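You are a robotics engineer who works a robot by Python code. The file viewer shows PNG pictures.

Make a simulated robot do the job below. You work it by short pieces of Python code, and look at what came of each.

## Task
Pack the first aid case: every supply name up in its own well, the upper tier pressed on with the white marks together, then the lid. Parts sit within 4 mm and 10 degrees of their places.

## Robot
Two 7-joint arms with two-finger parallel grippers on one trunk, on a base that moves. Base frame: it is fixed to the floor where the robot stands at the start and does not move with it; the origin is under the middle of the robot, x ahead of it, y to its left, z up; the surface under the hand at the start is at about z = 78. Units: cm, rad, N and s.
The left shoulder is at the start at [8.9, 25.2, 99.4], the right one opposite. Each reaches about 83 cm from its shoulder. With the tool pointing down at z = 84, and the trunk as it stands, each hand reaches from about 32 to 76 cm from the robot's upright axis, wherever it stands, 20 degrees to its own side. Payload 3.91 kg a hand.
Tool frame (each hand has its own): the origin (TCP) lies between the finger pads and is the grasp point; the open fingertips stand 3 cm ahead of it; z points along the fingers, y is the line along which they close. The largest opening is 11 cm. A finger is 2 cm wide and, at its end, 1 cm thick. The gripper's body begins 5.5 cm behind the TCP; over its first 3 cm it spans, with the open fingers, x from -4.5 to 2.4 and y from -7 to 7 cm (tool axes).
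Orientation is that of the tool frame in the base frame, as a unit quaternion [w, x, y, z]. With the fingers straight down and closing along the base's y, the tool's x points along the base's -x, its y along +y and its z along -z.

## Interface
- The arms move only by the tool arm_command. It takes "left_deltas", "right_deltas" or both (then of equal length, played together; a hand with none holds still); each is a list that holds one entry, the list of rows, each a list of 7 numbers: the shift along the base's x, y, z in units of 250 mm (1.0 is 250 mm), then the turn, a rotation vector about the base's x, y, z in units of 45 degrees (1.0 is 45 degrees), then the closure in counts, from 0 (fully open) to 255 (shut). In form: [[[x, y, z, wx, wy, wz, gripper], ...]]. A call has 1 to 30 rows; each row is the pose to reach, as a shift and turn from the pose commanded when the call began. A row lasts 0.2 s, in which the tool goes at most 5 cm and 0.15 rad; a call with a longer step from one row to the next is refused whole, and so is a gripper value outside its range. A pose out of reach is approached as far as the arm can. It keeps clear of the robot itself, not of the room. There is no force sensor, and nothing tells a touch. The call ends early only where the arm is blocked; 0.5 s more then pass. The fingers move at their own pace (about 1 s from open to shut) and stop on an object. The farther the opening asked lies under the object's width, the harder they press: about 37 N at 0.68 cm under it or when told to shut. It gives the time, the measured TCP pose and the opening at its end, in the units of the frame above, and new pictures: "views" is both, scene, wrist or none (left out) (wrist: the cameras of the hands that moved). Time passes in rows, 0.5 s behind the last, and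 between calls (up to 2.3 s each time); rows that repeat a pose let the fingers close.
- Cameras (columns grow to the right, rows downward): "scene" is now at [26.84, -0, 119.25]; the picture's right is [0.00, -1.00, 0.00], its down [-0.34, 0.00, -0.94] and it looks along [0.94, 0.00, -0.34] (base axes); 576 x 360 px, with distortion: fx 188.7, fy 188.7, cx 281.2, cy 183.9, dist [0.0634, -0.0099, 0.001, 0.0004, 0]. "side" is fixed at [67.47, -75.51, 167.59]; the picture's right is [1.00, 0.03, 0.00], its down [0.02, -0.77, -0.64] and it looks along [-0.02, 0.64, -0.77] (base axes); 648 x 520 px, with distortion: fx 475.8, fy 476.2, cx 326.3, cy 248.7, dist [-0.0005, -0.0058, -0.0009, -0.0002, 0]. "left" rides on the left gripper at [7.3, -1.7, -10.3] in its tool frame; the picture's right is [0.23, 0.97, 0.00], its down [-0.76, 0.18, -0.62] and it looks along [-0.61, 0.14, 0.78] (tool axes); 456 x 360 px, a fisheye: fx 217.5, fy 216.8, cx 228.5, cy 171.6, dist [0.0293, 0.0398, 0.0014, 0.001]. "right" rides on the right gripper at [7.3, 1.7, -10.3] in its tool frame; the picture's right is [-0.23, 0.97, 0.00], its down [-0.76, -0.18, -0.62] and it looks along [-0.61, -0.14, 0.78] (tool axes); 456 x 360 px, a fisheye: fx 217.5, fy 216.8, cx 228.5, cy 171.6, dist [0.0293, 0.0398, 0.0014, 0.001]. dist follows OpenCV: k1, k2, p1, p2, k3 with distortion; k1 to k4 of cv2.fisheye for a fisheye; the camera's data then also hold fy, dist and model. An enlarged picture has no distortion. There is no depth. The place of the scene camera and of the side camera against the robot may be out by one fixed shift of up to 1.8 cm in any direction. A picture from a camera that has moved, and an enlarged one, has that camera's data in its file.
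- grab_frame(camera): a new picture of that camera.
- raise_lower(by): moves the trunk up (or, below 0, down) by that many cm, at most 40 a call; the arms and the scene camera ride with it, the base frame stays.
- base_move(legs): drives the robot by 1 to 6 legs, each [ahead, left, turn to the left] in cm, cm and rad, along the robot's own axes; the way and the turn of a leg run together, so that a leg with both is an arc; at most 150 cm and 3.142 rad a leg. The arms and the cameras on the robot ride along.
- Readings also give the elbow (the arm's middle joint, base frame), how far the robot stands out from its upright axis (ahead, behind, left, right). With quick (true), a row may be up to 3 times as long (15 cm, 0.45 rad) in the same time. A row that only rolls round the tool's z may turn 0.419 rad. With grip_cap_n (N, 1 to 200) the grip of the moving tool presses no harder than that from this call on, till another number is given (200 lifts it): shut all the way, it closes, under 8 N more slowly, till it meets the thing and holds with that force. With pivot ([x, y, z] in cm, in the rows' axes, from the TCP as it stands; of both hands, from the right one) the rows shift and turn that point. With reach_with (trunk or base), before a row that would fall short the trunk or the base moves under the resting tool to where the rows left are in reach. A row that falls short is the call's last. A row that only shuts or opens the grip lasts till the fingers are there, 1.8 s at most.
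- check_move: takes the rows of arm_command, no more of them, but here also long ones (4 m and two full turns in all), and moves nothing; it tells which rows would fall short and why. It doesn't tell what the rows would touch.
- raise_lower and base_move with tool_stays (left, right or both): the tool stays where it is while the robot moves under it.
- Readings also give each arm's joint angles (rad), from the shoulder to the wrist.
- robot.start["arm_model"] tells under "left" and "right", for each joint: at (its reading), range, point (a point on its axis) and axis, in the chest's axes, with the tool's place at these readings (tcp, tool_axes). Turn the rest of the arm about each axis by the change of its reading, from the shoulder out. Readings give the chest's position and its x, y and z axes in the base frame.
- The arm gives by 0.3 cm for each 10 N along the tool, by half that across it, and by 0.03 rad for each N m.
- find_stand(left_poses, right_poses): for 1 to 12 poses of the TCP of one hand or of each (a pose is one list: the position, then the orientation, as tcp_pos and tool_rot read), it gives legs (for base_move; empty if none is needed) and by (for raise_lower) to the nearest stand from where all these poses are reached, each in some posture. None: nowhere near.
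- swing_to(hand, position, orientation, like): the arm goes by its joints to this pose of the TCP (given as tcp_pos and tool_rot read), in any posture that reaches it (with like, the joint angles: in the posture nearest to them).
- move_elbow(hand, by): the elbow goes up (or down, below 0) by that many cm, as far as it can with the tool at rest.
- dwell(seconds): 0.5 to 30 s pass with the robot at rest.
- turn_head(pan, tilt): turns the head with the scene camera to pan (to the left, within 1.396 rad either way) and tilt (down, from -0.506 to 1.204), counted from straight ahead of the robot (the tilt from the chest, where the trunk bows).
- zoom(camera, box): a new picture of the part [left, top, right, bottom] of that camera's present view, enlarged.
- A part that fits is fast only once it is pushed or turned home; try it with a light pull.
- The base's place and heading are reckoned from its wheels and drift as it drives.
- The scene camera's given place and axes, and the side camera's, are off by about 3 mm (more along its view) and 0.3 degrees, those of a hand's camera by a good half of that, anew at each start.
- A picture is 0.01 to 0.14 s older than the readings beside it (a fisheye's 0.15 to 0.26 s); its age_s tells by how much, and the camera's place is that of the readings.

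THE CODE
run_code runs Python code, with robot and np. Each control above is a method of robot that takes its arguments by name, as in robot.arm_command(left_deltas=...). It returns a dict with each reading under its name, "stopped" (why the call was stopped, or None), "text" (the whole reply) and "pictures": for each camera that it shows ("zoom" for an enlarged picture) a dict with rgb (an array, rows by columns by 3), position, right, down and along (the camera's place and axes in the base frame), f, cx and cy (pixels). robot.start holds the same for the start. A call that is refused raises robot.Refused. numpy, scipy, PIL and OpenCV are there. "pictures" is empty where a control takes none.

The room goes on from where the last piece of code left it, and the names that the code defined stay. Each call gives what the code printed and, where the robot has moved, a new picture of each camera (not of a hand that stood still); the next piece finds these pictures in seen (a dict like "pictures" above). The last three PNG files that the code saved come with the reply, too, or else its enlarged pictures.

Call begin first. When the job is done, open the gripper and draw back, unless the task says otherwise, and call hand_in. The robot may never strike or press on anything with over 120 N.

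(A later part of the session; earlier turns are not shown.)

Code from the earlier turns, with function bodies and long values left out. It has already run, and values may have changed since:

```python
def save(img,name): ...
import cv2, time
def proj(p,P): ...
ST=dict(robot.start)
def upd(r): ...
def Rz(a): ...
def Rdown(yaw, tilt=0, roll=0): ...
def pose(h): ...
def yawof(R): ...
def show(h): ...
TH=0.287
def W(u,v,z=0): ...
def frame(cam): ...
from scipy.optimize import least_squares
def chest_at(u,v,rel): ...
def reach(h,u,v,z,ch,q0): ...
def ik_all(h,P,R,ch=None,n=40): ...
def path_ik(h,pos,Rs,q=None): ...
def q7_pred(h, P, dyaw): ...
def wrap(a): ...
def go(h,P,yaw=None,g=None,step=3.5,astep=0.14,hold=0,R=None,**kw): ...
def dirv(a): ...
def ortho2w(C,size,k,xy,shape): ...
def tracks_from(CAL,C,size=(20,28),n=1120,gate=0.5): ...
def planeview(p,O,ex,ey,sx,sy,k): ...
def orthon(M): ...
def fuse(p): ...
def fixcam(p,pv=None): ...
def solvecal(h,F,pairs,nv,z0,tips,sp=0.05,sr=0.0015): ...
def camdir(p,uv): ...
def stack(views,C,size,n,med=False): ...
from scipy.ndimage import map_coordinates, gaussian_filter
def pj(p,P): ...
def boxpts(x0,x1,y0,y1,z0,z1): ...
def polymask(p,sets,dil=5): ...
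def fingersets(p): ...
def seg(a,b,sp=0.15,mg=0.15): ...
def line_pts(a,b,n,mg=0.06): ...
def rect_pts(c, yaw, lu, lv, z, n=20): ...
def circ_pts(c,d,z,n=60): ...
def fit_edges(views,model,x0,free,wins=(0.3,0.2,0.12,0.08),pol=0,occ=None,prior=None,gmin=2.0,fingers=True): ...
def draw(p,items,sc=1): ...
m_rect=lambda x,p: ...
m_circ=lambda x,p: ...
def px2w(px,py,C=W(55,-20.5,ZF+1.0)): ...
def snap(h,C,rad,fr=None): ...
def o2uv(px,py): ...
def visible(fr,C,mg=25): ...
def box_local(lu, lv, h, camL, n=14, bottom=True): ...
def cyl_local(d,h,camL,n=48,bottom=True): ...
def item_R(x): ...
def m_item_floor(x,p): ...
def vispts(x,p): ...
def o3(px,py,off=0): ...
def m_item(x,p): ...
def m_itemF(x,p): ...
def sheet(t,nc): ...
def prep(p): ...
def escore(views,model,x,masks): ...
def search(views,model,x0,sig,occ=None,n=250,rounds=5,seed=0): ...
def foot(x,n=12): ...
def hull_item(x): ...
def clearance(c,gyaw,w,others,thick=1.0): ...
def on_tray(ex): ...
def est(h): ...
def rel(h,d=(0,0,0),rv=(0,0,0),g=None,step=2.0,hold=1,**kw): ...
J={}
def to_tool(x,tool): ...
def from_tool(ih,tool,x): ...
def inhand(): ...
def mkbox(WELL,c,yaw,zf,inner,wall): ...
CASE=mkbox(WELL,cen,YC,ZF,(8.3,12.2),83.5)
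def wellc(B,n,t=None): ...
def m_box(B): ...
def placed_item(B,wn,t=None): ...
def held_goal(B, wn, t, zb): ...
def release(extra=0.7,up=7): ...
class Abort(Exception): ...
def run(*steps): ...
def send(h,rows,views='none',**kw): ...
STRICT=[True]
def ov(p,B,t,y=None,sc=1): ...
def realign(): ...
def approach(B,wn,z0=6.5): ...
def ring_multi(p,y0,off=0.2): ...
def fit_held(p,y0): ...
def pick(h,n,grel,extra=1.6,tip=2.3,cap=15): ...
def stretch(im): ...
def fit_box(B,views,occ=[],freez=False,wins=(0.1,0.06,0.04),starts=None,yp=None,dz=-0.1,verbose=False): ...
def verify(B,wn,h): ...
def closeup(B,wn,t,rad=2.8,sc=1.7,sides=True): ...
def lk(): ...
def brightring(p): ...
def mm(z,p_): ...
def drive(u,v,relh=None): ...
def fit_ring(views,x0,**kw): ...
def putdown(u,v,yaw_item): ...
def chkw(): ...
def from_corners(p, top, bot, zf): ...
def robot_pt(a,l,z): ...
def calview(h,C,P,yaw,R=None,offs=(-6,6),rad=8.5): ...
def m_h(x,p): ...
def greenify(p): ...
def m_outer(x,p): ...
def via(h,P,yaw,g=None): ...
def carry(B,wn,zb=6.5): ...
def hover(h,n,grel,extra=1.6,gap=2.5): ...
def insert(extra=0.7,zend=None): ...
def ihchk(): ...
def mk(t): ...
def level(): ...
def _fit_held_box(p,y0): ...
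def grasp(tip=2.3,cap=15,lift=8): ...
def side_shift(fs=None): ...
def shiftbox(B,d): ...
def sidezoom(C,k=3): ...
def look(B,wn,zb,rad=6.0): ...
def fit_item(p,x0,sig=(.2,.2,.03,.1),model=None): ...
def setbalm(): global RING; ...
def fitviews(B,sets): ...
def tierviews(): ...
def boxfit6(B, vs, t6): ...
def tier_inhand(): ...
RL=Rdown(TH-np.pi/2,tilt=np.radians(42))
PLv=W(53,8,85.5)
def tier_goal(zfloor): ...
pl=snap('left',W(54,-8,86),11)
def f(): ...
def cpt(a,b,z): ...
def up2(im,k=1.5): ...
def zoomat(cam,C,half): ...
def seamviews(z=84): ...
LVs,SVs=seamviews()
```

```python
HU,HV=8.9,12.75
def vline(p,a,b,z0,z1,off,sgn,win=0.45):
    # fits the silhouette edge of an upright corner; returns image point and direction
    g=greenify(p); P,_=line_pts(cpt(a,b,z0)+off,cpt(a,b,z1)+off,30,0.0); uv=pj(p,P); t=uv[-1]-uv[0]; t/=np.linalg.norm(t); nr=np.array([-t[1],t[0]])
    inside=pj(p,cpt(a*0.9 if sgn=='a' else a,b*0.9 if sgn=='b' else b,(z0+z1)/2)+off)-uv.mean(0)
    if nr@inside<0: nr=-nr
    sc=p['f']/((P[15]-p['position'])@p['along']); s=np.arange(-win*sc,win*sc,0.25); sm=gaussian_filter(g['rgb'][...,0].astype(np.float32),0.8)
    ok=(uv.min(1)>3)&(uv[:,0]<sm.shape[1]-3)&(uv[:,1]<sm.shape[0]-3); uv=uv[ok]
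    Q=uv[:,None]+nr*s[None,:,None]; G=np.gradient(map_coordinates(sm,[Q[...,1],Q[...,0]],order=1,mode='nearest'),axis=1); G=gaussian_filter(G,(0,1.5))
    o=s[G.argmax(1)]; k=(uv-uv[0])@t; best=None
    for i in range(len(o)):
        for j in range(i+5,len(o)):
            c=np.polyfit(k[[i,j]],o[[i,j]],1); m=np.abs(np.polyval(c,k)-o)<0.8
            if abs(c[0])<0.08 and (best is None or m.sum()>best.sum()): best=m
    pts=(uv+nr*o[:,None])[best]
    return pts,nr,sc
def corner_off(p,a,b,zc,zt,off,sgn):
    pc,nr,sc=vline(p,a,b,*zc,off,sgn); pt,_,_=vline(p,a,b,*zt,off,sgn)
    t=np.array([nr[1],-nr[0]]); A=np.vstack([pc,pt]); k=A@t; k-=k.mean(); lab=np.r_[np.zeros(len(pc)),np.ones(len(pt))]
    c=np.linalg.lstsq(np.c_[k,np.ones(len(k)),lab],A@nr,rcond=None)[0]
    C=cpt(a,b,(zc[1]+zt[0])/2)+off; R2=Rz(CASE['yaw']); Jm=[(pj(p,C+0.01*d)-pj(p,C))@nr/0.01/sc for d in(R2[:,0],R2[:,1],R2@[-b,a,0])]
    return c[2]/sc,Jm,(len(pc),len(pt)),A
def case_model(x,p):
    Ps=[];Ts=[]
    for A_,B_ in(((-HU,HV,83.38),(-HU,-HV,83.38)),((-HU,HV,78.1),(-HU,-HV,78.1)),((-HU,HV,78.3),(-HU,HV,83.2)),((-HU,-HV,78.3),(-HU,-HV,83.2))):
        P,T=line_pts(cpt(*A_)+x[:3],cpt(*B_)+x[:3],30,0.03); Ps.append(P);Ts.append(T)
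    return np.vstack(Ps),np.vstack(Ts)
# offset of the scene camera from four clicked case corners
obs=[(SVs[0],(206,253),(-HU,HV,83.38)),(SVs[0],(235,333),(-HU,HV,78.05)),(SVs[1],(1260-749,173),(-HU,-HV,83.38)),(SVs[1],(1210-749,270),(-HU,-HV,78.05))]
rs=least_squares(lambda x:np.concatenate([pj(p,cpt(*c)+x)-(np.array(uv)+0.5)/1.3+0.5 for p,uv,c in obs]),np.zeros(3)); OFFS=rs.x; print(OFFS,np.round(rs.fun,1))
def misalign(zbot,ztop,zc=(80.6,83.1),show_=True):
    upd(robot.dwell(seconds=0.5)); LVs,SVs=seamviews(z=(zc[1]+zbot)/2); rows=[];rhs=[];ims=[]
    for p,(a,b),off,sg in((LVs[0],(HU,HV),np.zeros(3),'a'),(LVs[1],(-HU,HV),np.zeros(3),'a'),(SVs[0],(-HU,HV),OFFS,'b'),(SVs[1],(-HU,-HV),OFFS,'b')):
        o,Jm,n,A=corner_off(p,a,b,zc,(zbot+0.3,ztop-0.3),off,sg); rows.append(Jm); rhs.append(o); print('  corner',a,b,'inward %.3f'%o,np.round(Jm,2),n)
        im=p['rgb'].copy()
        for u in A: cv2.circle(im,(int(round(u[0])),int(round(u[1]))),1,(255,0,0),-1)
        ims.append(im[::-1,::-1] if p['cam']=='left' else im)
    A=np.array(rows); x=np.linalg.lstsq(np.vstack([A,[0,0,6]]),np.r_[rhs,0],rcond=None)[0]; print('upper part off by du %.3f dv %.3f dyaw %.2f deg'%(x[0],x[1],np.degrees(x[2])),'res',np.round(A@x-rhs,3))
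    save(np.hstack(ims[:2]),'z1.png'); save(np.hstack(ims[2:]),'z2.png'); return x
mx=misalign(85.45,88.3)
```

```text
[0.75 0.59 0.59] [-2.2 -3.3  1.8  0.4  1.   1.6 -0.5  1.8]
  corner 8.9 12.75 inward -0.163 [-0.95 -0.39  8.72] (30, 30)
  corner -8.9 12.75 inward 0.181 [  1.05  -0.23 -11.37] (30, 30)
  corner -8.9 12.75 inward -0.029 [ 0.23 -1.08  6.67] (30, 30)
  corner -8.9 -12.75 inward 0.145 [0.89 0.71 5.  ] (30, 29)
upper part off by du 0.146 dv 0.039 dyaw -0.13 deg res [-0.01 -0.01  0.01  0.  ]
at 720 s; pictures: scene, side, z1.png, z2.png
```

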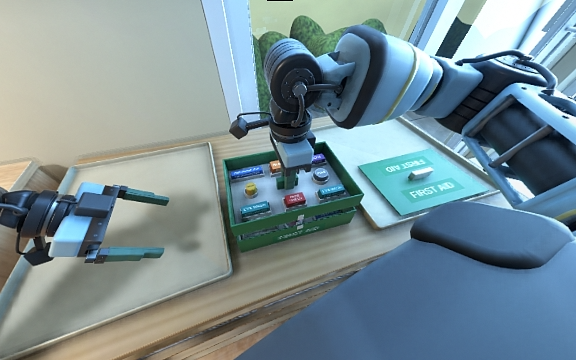

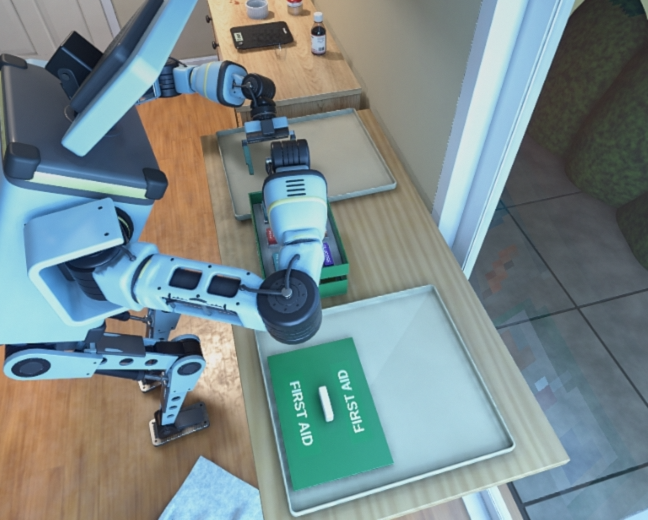

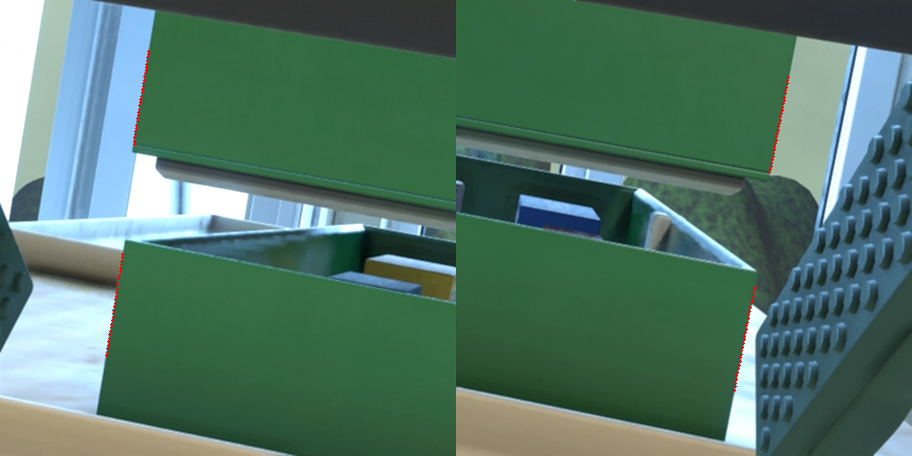

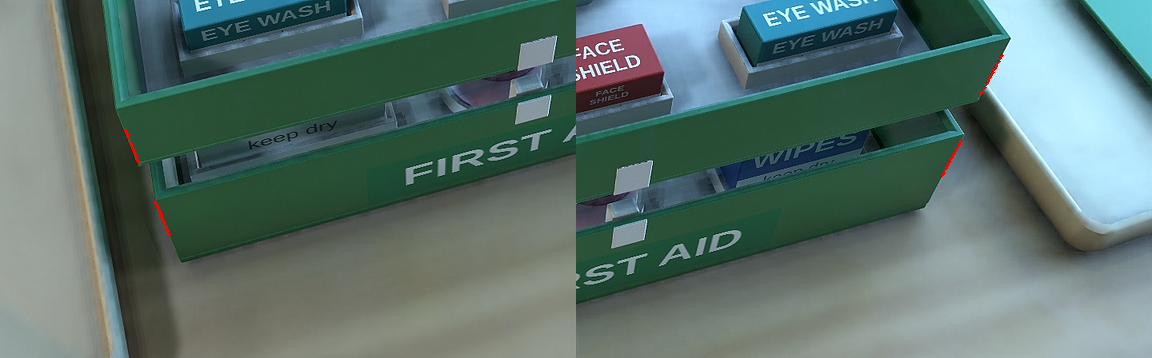

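```python
def corr(x,dz=0,gain=1.0,**kw):
    d=-gain*Rz(CASE['yaw'])@[x[0],x[1],0]; rel('right',d+[0,0,dz],[0,0,-gain*x[2]],**kw)
corr(mx,-1.15,step=0.4,hold=2)
mx=misalign(84.35,87.4); show('right')
def gapview(z,k=60):
    fr=frame('left'); out=[]
    for a in(6,-6):
        p=zoomat('left',cpt(a,HV,z),38); out.append(planeview(p,cpt(a*1.1,HV,z),-Rz(CASE['yaw'])[:,0],np.array([0,0,-1.]),7,4,100))
    im=np.hstack(out)
    for i in range(0,400,50): cv2.line(im,(690,i),(710,i),(255,255,0),1)
    return im
save(gapview(83.6),'z3.png')
```

```text
corner 8.9 12.75 inward -0.096 [-0.95 -0.39  8.71] (30, 30)
  corner -8.9 12.75 inward 0.045 [  1.05  -0.23 -11.36] (30, 30)
  corner -8.9 12.75 inward -0.082 [ 0.23 -1.07  6.6 ] (30, 30)
  corner -8.9 -12.75 inward 0.116 [0.88 0.7  4.95] (30, 26)
upper part off by du 0.062 dv 0.090 dyaw -0.01 deg res [ 0.  0. -0.  0.]
right pos [57.81 -4.33 88.11] yaw -75.0 z [-0.002, 0.001, -1.0] w 1.35 q [2.124, 0.806, -1.408, 2.072, -1.527, 1.7, -0.084] elb [60.44, -34.96, 102.9]
at 722 s; pictures: scene, right, side, z1.png, z2.png, z3.png
```

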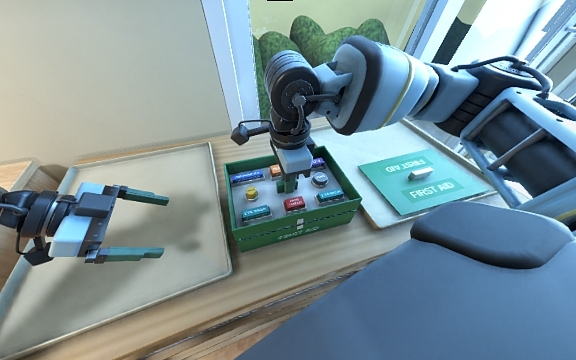

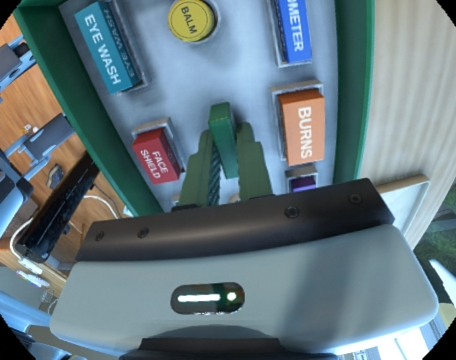

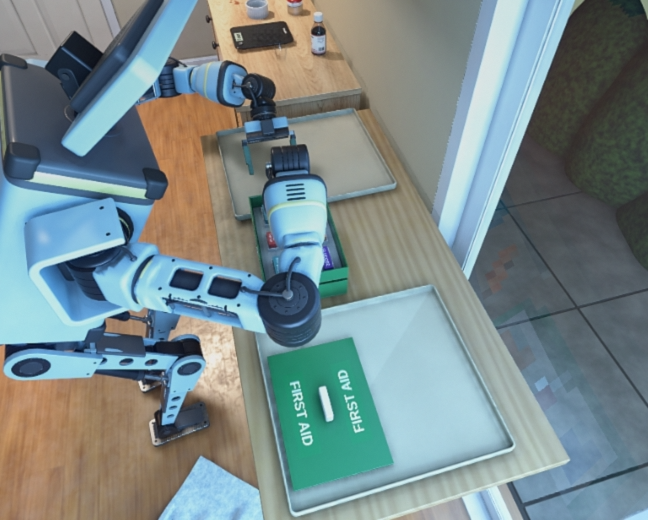

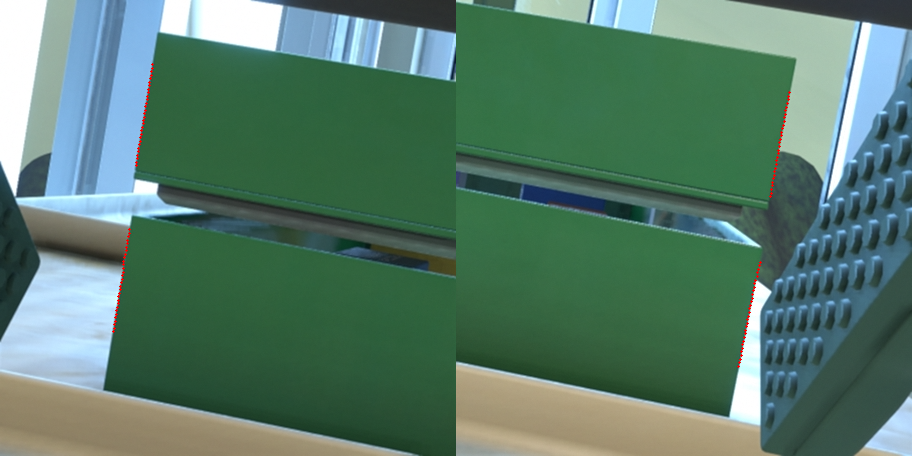

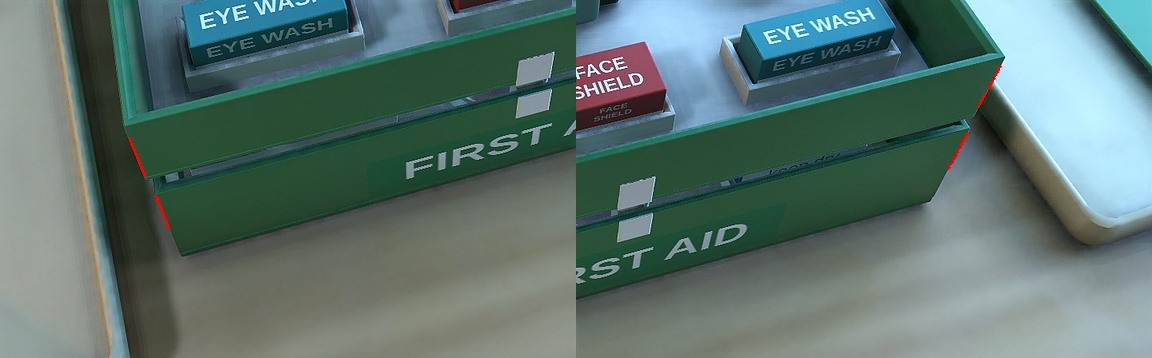

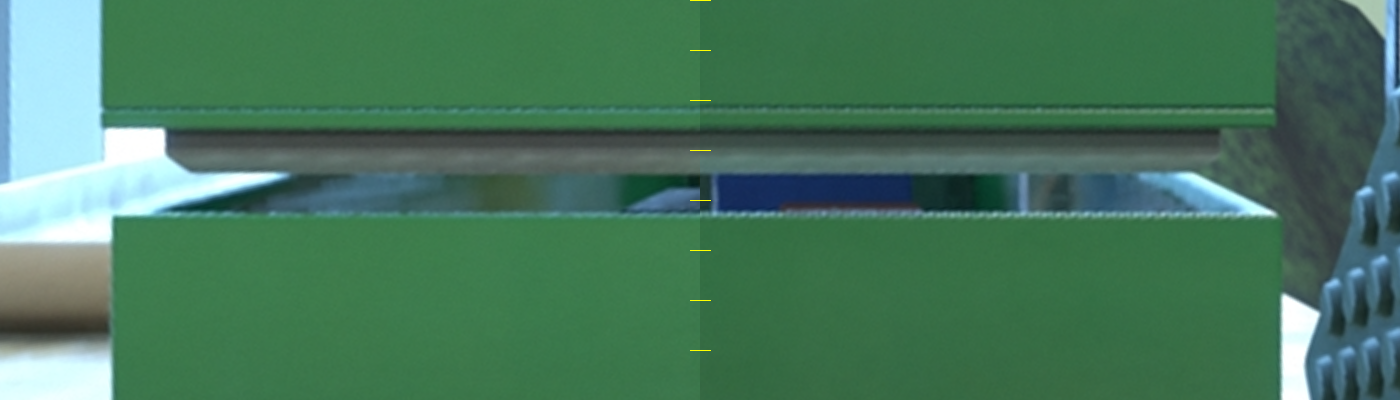

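```python
corr(mx,-0.2,hold=2)
mx=misalign(84.1,87.2)
if np.abs(mx[:2]).max()<0.09:
    corr(mx,-0.65,gain=0.6,step=0.15,hold=2); mx=misalign(83.6,86.6)
show('right'); save(gapview(83.6),'z3.png')
```

```text
corner 8.9 12.75 inward 0.100 [-0.95 -0.39  8.71] (30, 30)
  corner -8.9 12.75 inward -0.117 [  1.05  -0.23 -11.36] (30, 30)
  corner -8.9 12.75 inward -0.013 [ 0.23 -1.07  6.58] (30, 28)
  corner -8.9 -12.75 inward -0.093 [0.88 0.7  4.94] (30, 29)
upper part off by du -0.104 dv -0.006 dyaw 0.03 deg res [ 0.01  0.   -0.    0.  ]
right pos [57.69 -4.53 87.92] yaw -75.0 z [-0.002, 0.001, -1.0] w 1.35 q [2.121, 0.812, -1.41, 2.079, -1.531, 1.696, -0.08] elb [60.15, -35.26, 103.0]
at 723 s; pictures: scene, side, z1.png, z2.png, z3.png
```

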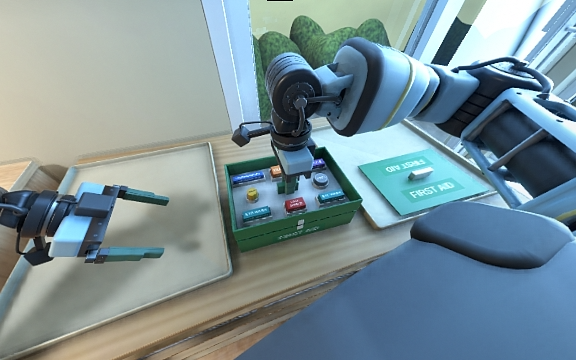

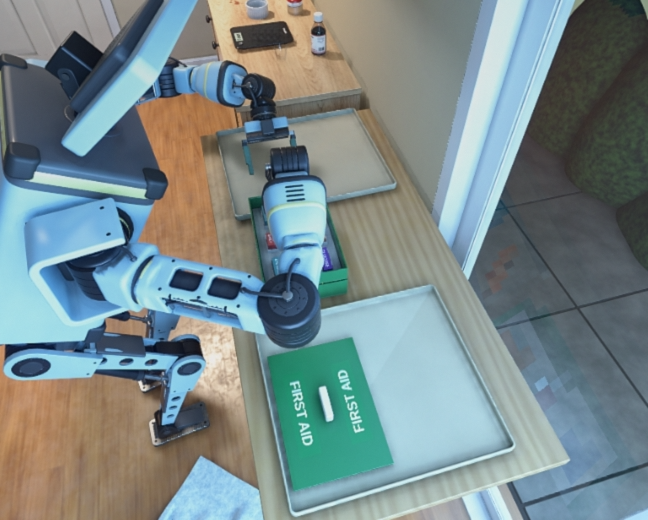

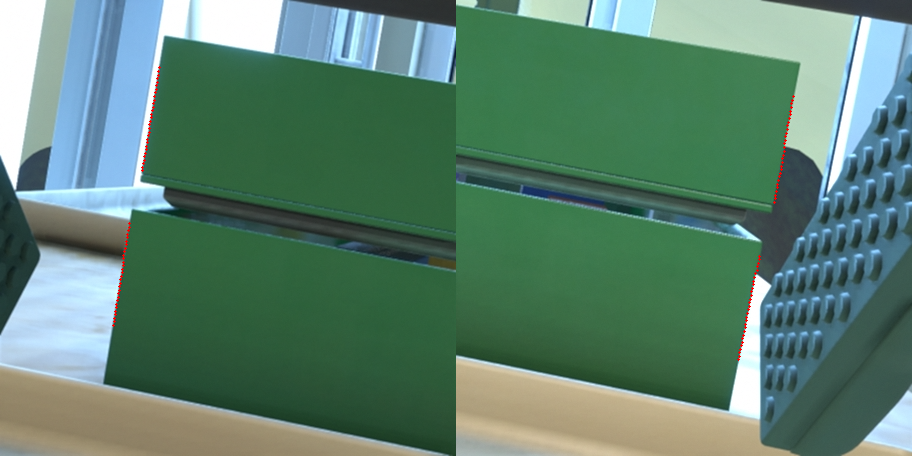

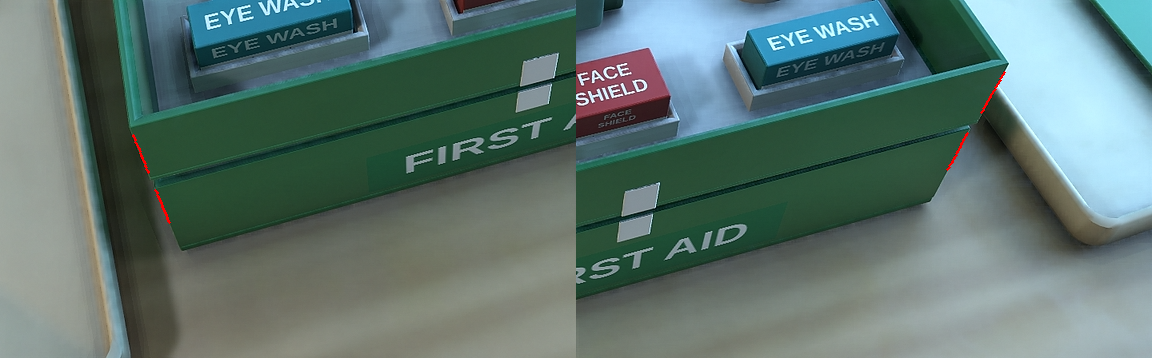

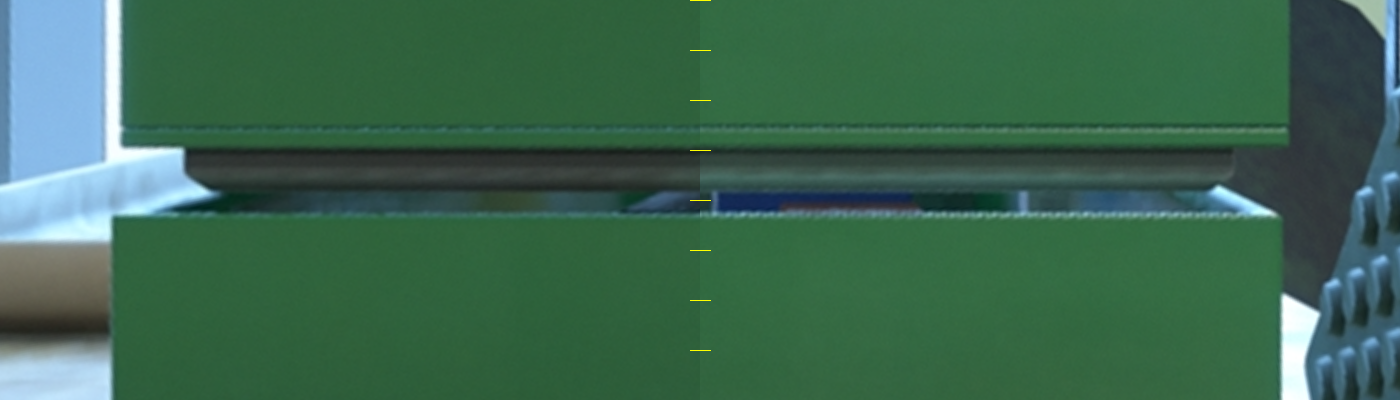

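```python
corr(mx,-0.7,gain=0.7,step=0.12,hold=3); mx=misalign(83.55,86.55)
show('right'); save(gapview(83.6),'z3.png')
```

```text
corner 8.9 12.75 inward -0.006 [-0.95 -0.39  8.7 ] (30, 30)
  corner -8.9 12.75 inward 0.000 [  1.05  -0.23 -11.36] (30, 29)
  corner -8.9 12.75 inward -0.012 [ 0.23 -1.06  6.55] (30, 30)
  corner -8.9 -12.75 inward 0.002 [0.87 0.69 4.91] (30, 24)
upper part off by du -0.001 dv 0.008 dyaw -0.02 deg res [0. 0. 0. 0.]
right pos [57.84 -4.44 87.28] yaw -75.1 z [0.002, -0.001, -1.0] w 1.35 q [2.11, 0.81, -1.417, 2.077, -1.546, 1.691, -0.082] elb [59.98, -34.89, 102.58]
at 725 s; pictures: scene, right, side, z1.png, z2.png, z3.png
```

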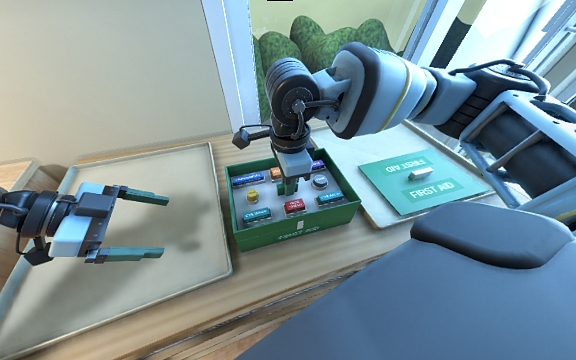

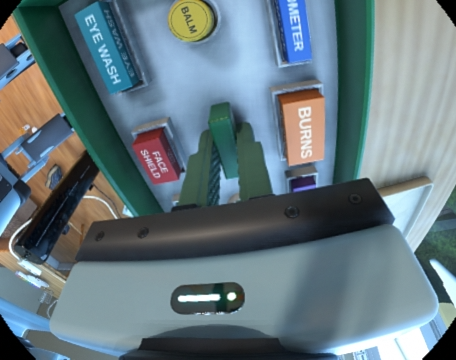

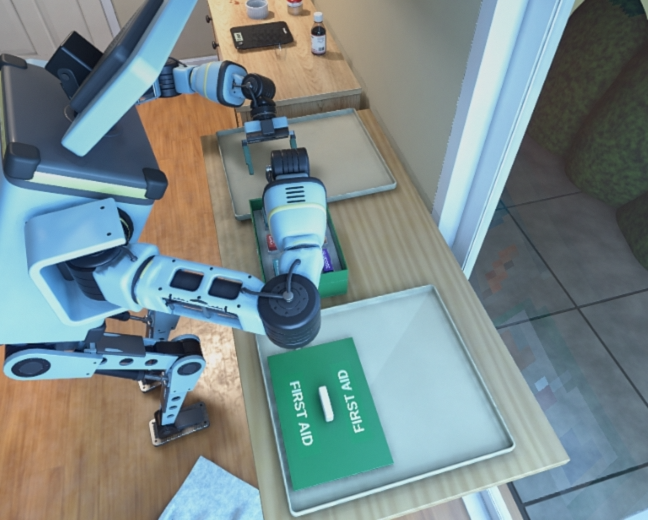

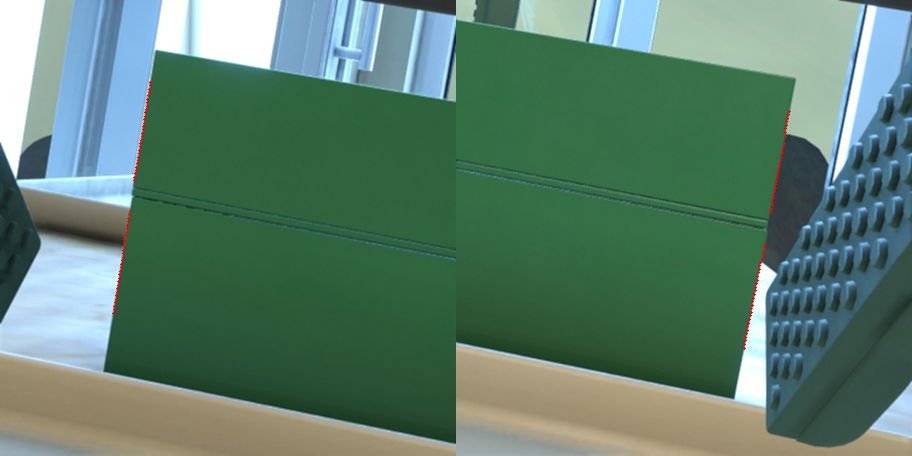

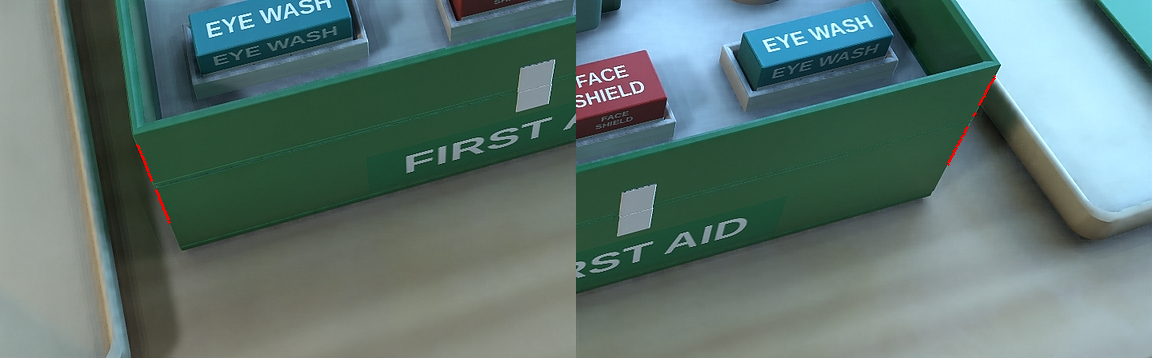

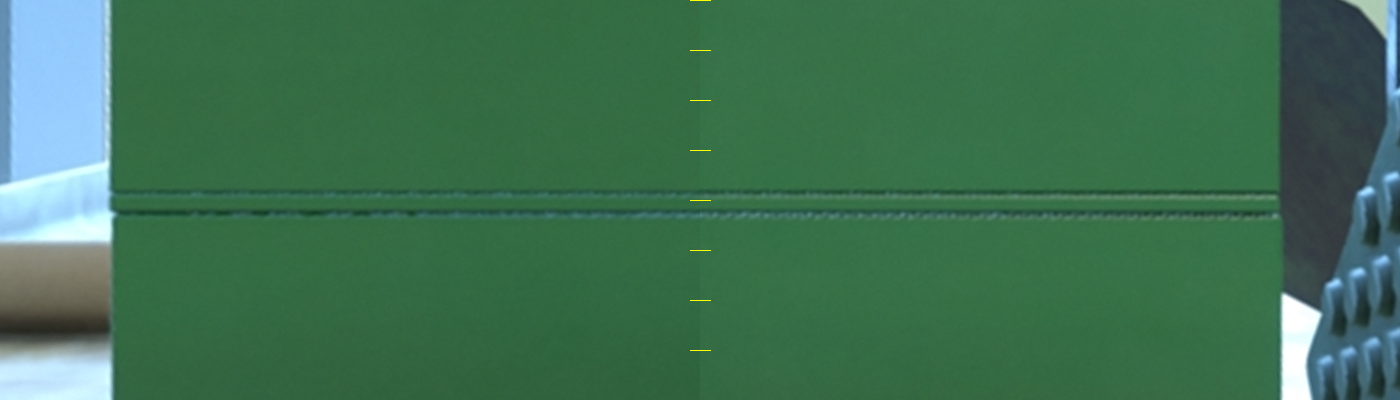

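```python
def zrows(zs,g): return [[0.,0.,float(z)/25,0.,0.,0.,float(g)] for z in zs]
STRICT[0]=False
z0=est('right')[0][2]
r=send('right',zrows(list(np.arange(1,7)*-0.15)+[-0.9]*4,255)); print(r['stopped'],[l for l in r['text'].split('\n') if 'block' in l or 'short' in l]); zp=est('right')[0][2]; print('pressed: moved',zp-z0); g1=gapview(83.6)
if not r['stopped']:
    r=send('right',zrows([0.3,0.6,0.9,0.9],255)); print('back',est('right')[0][2]-z0)
    r=send('right',zrows([0.15,0.3,0.45,0.6,0.6,0.6,0.6],255)); upd(robot.dwell(seconds=0.5)); print('pull',est('right')[0][2]-z0)
    g2=gapview(83.6); save(np.vstack([g1,g2]),'z1.png')
    save(np.hstack([zoomat('scene',cpt(-8.9,b,81),48)['rgb'] for b in(9,-8)]),'z2.png')
show('right')
```

```text
None []
pressed: moved -0.0007113351634302489
back -0.0007697556000891836
pull 0.6134282786250225
right pos [57.85 -4.51 87.88] yaw -75.0 z [-0.002, 0.001, -1.0] w 1.35 q [2.114, 0.812, -1.407, 2.075, -1.536, 1.698, -0.084] elb [60.01, -34.87, 102.67]
at 730 s; pictures: scene, right, side, z1.png, z2.png
```

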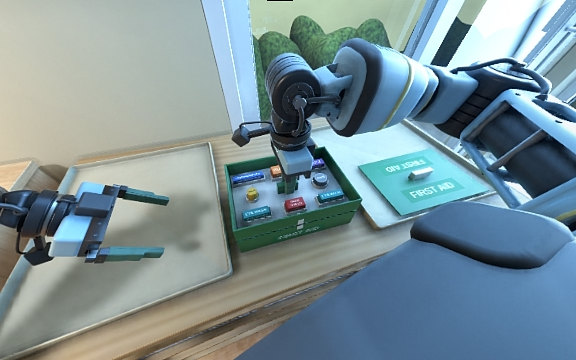

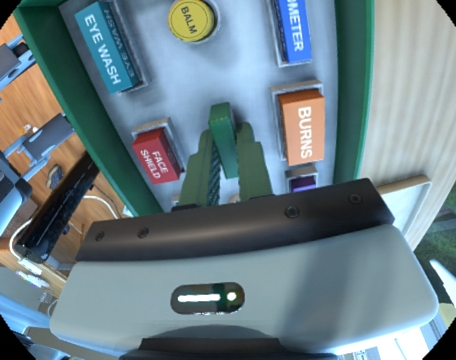

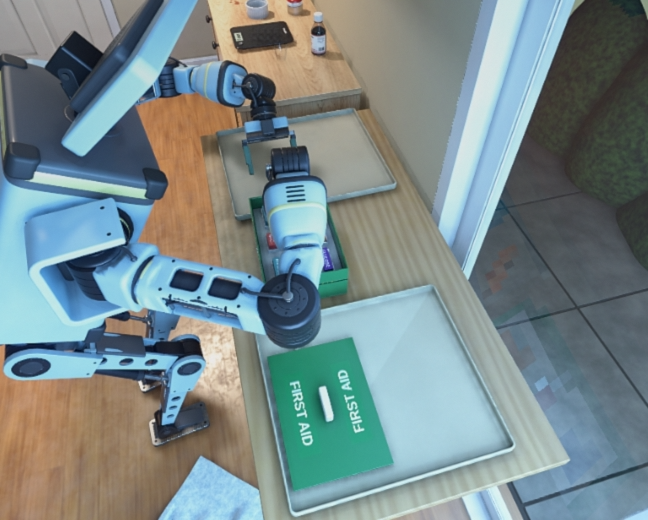

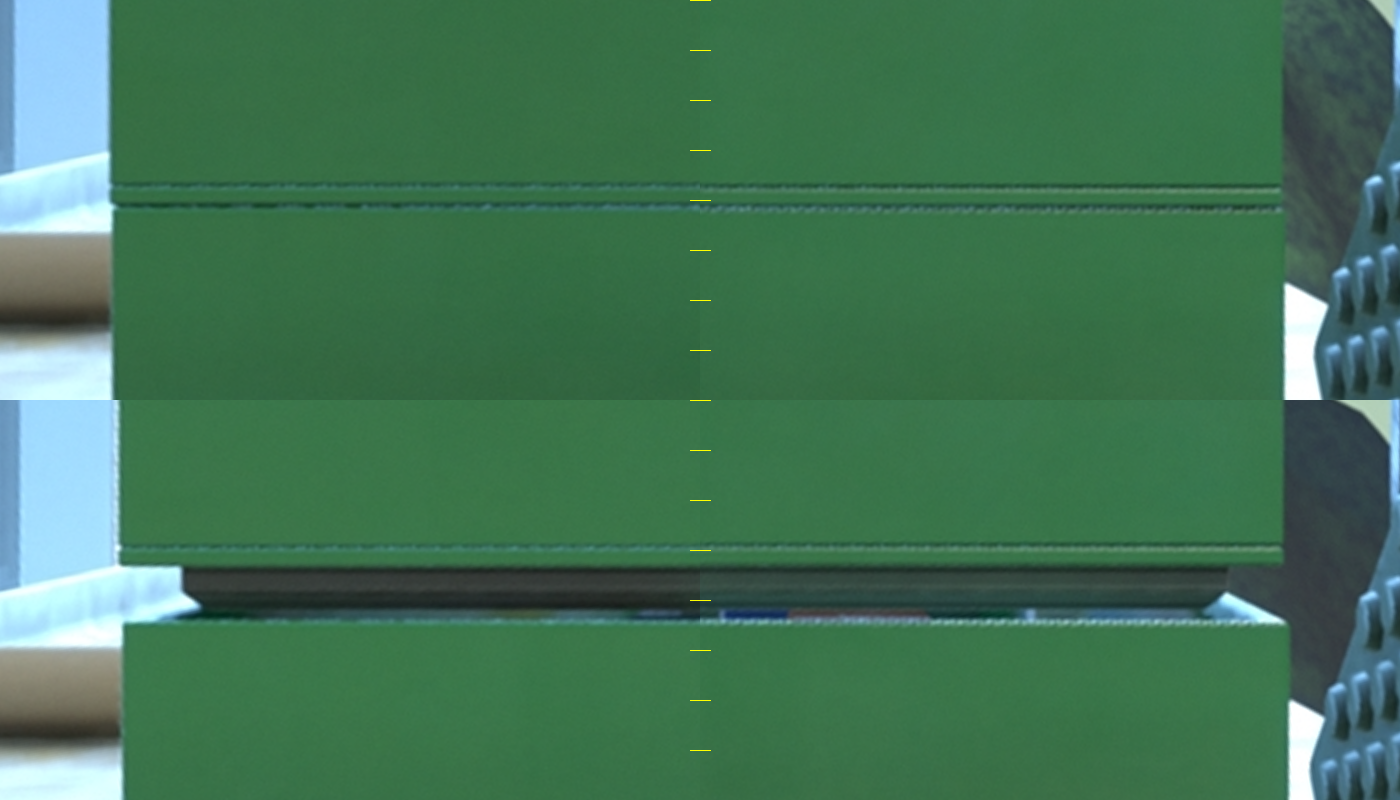

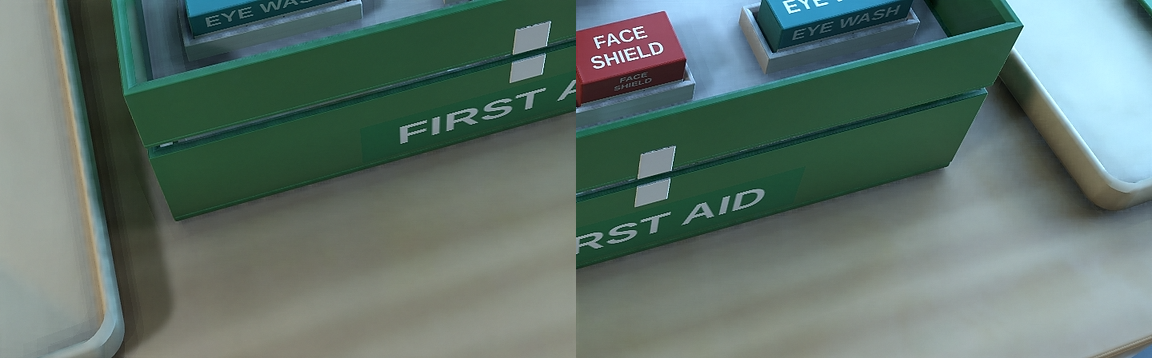

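```python
mx=misalign(84.1,87.1)
corr(mx,-0.6,gain=0.6,step=0.12,hold=3); mx=misalign(83.55,86.55); z0=est('right')[0][2]; print(z0)
g0=gapview(83.6)
if np.abs(mx[:2]).max()<0.1:
    r=send('right',zrows(list(np.arange(1,12)*-0.15)+[-1.65]*8,255)); print(r['stopped'],[l for l in r['text'].split('\n') if 'block' in l or 'short' in l]); zp=est('right')[0][2]; print('pressed: moved',zp-z0); g1=gapview(83.6)
    save(np.vstack([g0[100:300],g1[100:300]]),'z3.png'); print(r['text'])
```

```text
corner 8.9 12.75 inward -0.020 [-0.95 -0.39  8.68] (30, 30)
  corner -8.9 12.75 inward 0.026 [  1.05  -0.23 -11.37] (30, 30)
  corner -8.9 12.75 inward 0.019 [ 0.23 -1.07  6.58] (30, 30)
  corner -8.9 -12.75 inward 0.027 [0.88 0.7  4.94] (30, 26)
upper part off by du 0.031 dv -0.006 dyaw 0.04 deg res [-0.  0. -0. -0.]
  corner 8.9 12.75 inward 0.001 [-0.95 -0.39  8.68] (30, 30)
  corner -8.9 12.75 inward -0.005 [  1.05  -0.23 -11.37] (29, 29)
  corner -8.9 12.75 inward -0.006 [ 0.23 -1.06  6.56] (30, 30)
  corner -8.9 -12.75 inward 0.006 [0.87 0.69 4.92] (30, 20)
upper part off by du -0.001 dv 0.007 dyaw 0.01 deg res [-0.  0. -0. -0.]
87.2733355725787
None []
pressed: moved -0.045031044890890826
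time_s: 736.9
left_tcp_pos: [49.33, 22.95, 85.21]
left_tool_rot: [0.334, 0.543, 0.729, -0.249]
left_gripper_width: 11.0
left_joint angles: [1.751, 0.745, -1.183, 1.745, -1.182, 1.157, 2.201]
left_elbow: [16.83, 46.94, 94.17]
right_tcp_pos: [57.79, -4.35, 87.22]
right_tool_rot: [0.001, 0.609, 0.793, 0.001]
right_gripper_width: 1.35
right_joint angles: [2.098, 0.81, -1.407, 2.073, -1.555, 1.695, -0.087]
right_elbow: [60.33, -34.95, 102.29]
right joints allow a turn about the tool's z of: [2.967, -2.793]
trunk travel left (down, up): [-29.6, 21.9]
robot x, y, heading: [8.82, -8.28, 0.483]
stands out: [59.0, 31.7, 53.4, 54.0]
chest position: [14.37, -5.61, 104.58]
chest axes: [[0.7365, 0.3859, -0.5555], [-0.4644, 0.8856, -0.0005], [0.4918, 0.2583, 0.8315]]
head pan, tilt: [-0.497, 0.85]
at 737 s; pictures: scene, right, side, z1.png, z2.png, z3.png
```

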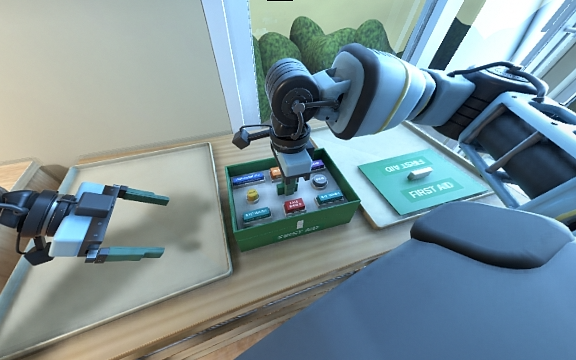

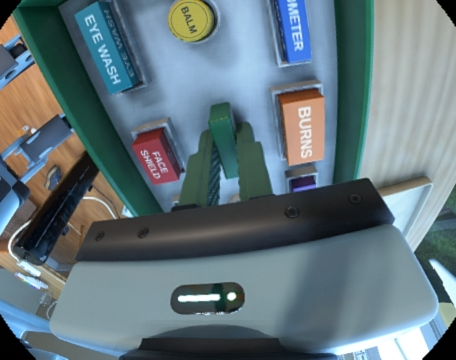

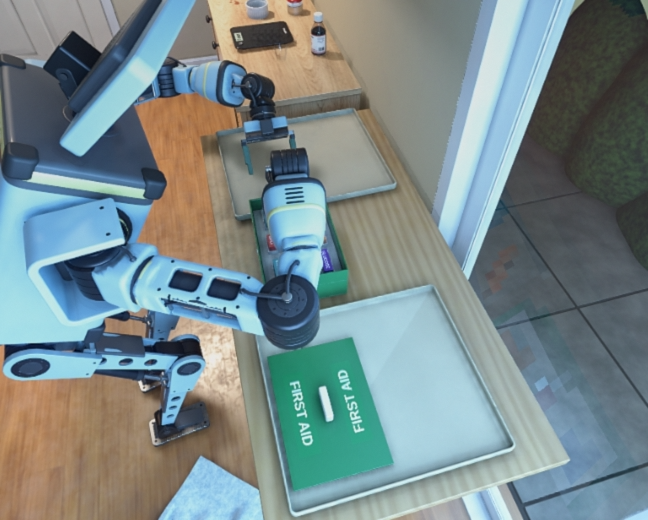

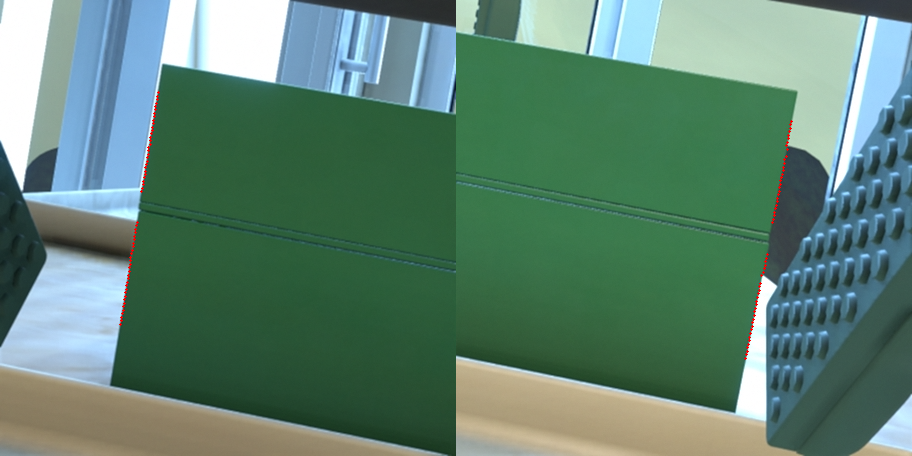

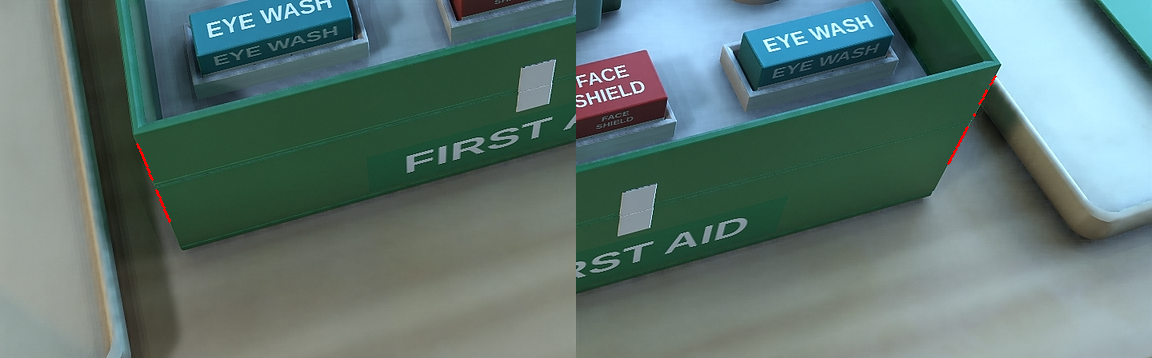

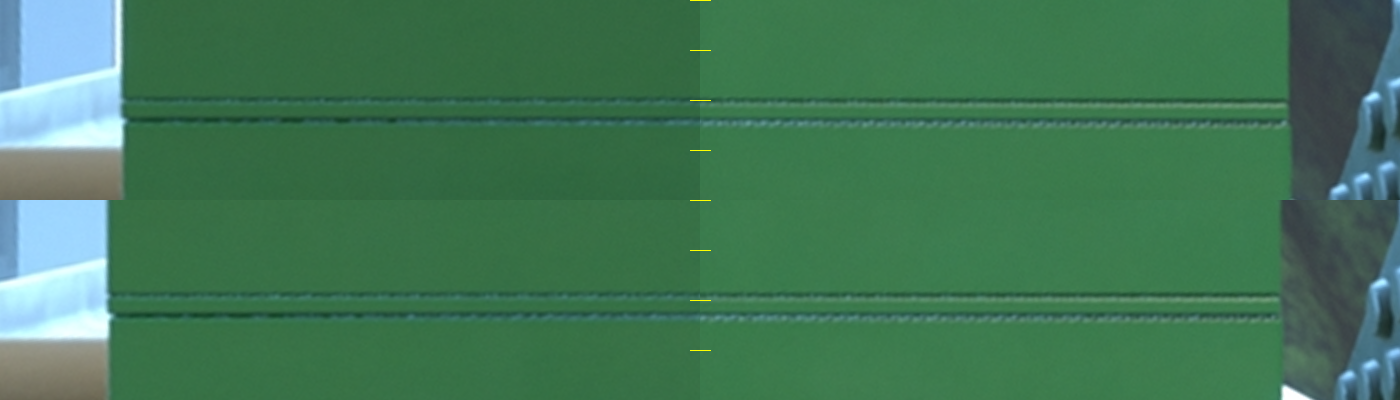

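```python
r=send('right',zrows([0.4,0.8,1.2,1.65,1.65,1.65],255)); upd(robot.dwell(seconds=0.5)); print('neutral',est('right')[0][2]-z0); gs=[gapview(83.6)[140:280]]
for k in range(3):
    r=send('right',zrows([0.06,0.12,0.12,0.12],255)); upd(robot.dwell(seconds=0.5)); print('pull',0.12*(k+1),est('right')[0][2]-z0); gs.append(gapview(83.6)[140:280])
save(np.vstack(gs),'z1.png')
```

```text
neutral -0.04961095778934066
pull 0.12 -0.04896802590614868
pull 0.24 -0.014154870892326699
pull 0.36 -0.010510000191715108
at 743 s; pictures: scene, side, z1.png
```

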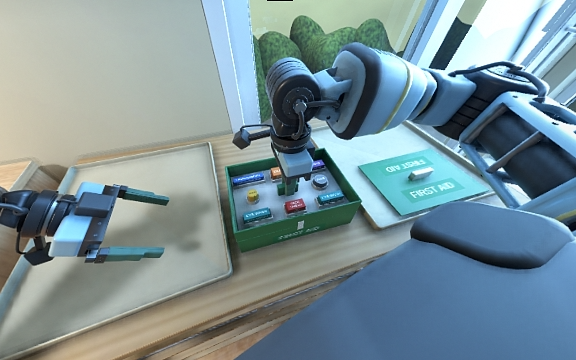

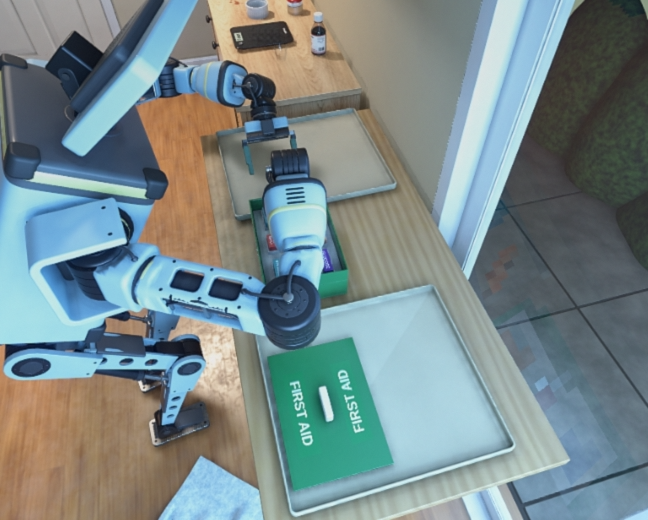

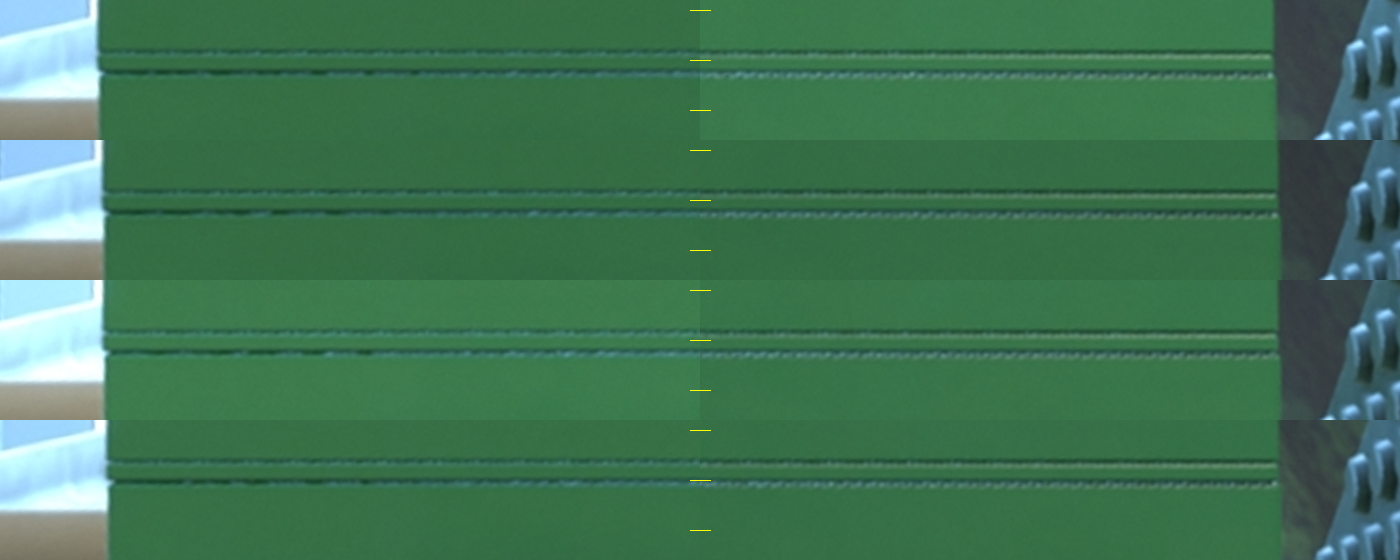

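```python
gs=[]
for k in range(2):
    r=send('right',zrows([0.06,0.12,0.12,0.12],255)); upd(robot.dwell(seconds=0.5)); print('pull',0.36+0.12*(k+1),est('right')[0][2]-z0); gs.append(gapview(83.6)[100:300])
save(np.vstack(gs),'z1.png')
save(np.hstack([zoomat('scene',cpt(-8.9,b,81),48)['rgb'] for b in(9,-8)]),'z2.png')
```

```text
pull 0.48 0.3888963951207671
pull 0.6 0.5322031120531676
at 746 s; pictures: scene, right, side, z1.png, z2.png
```

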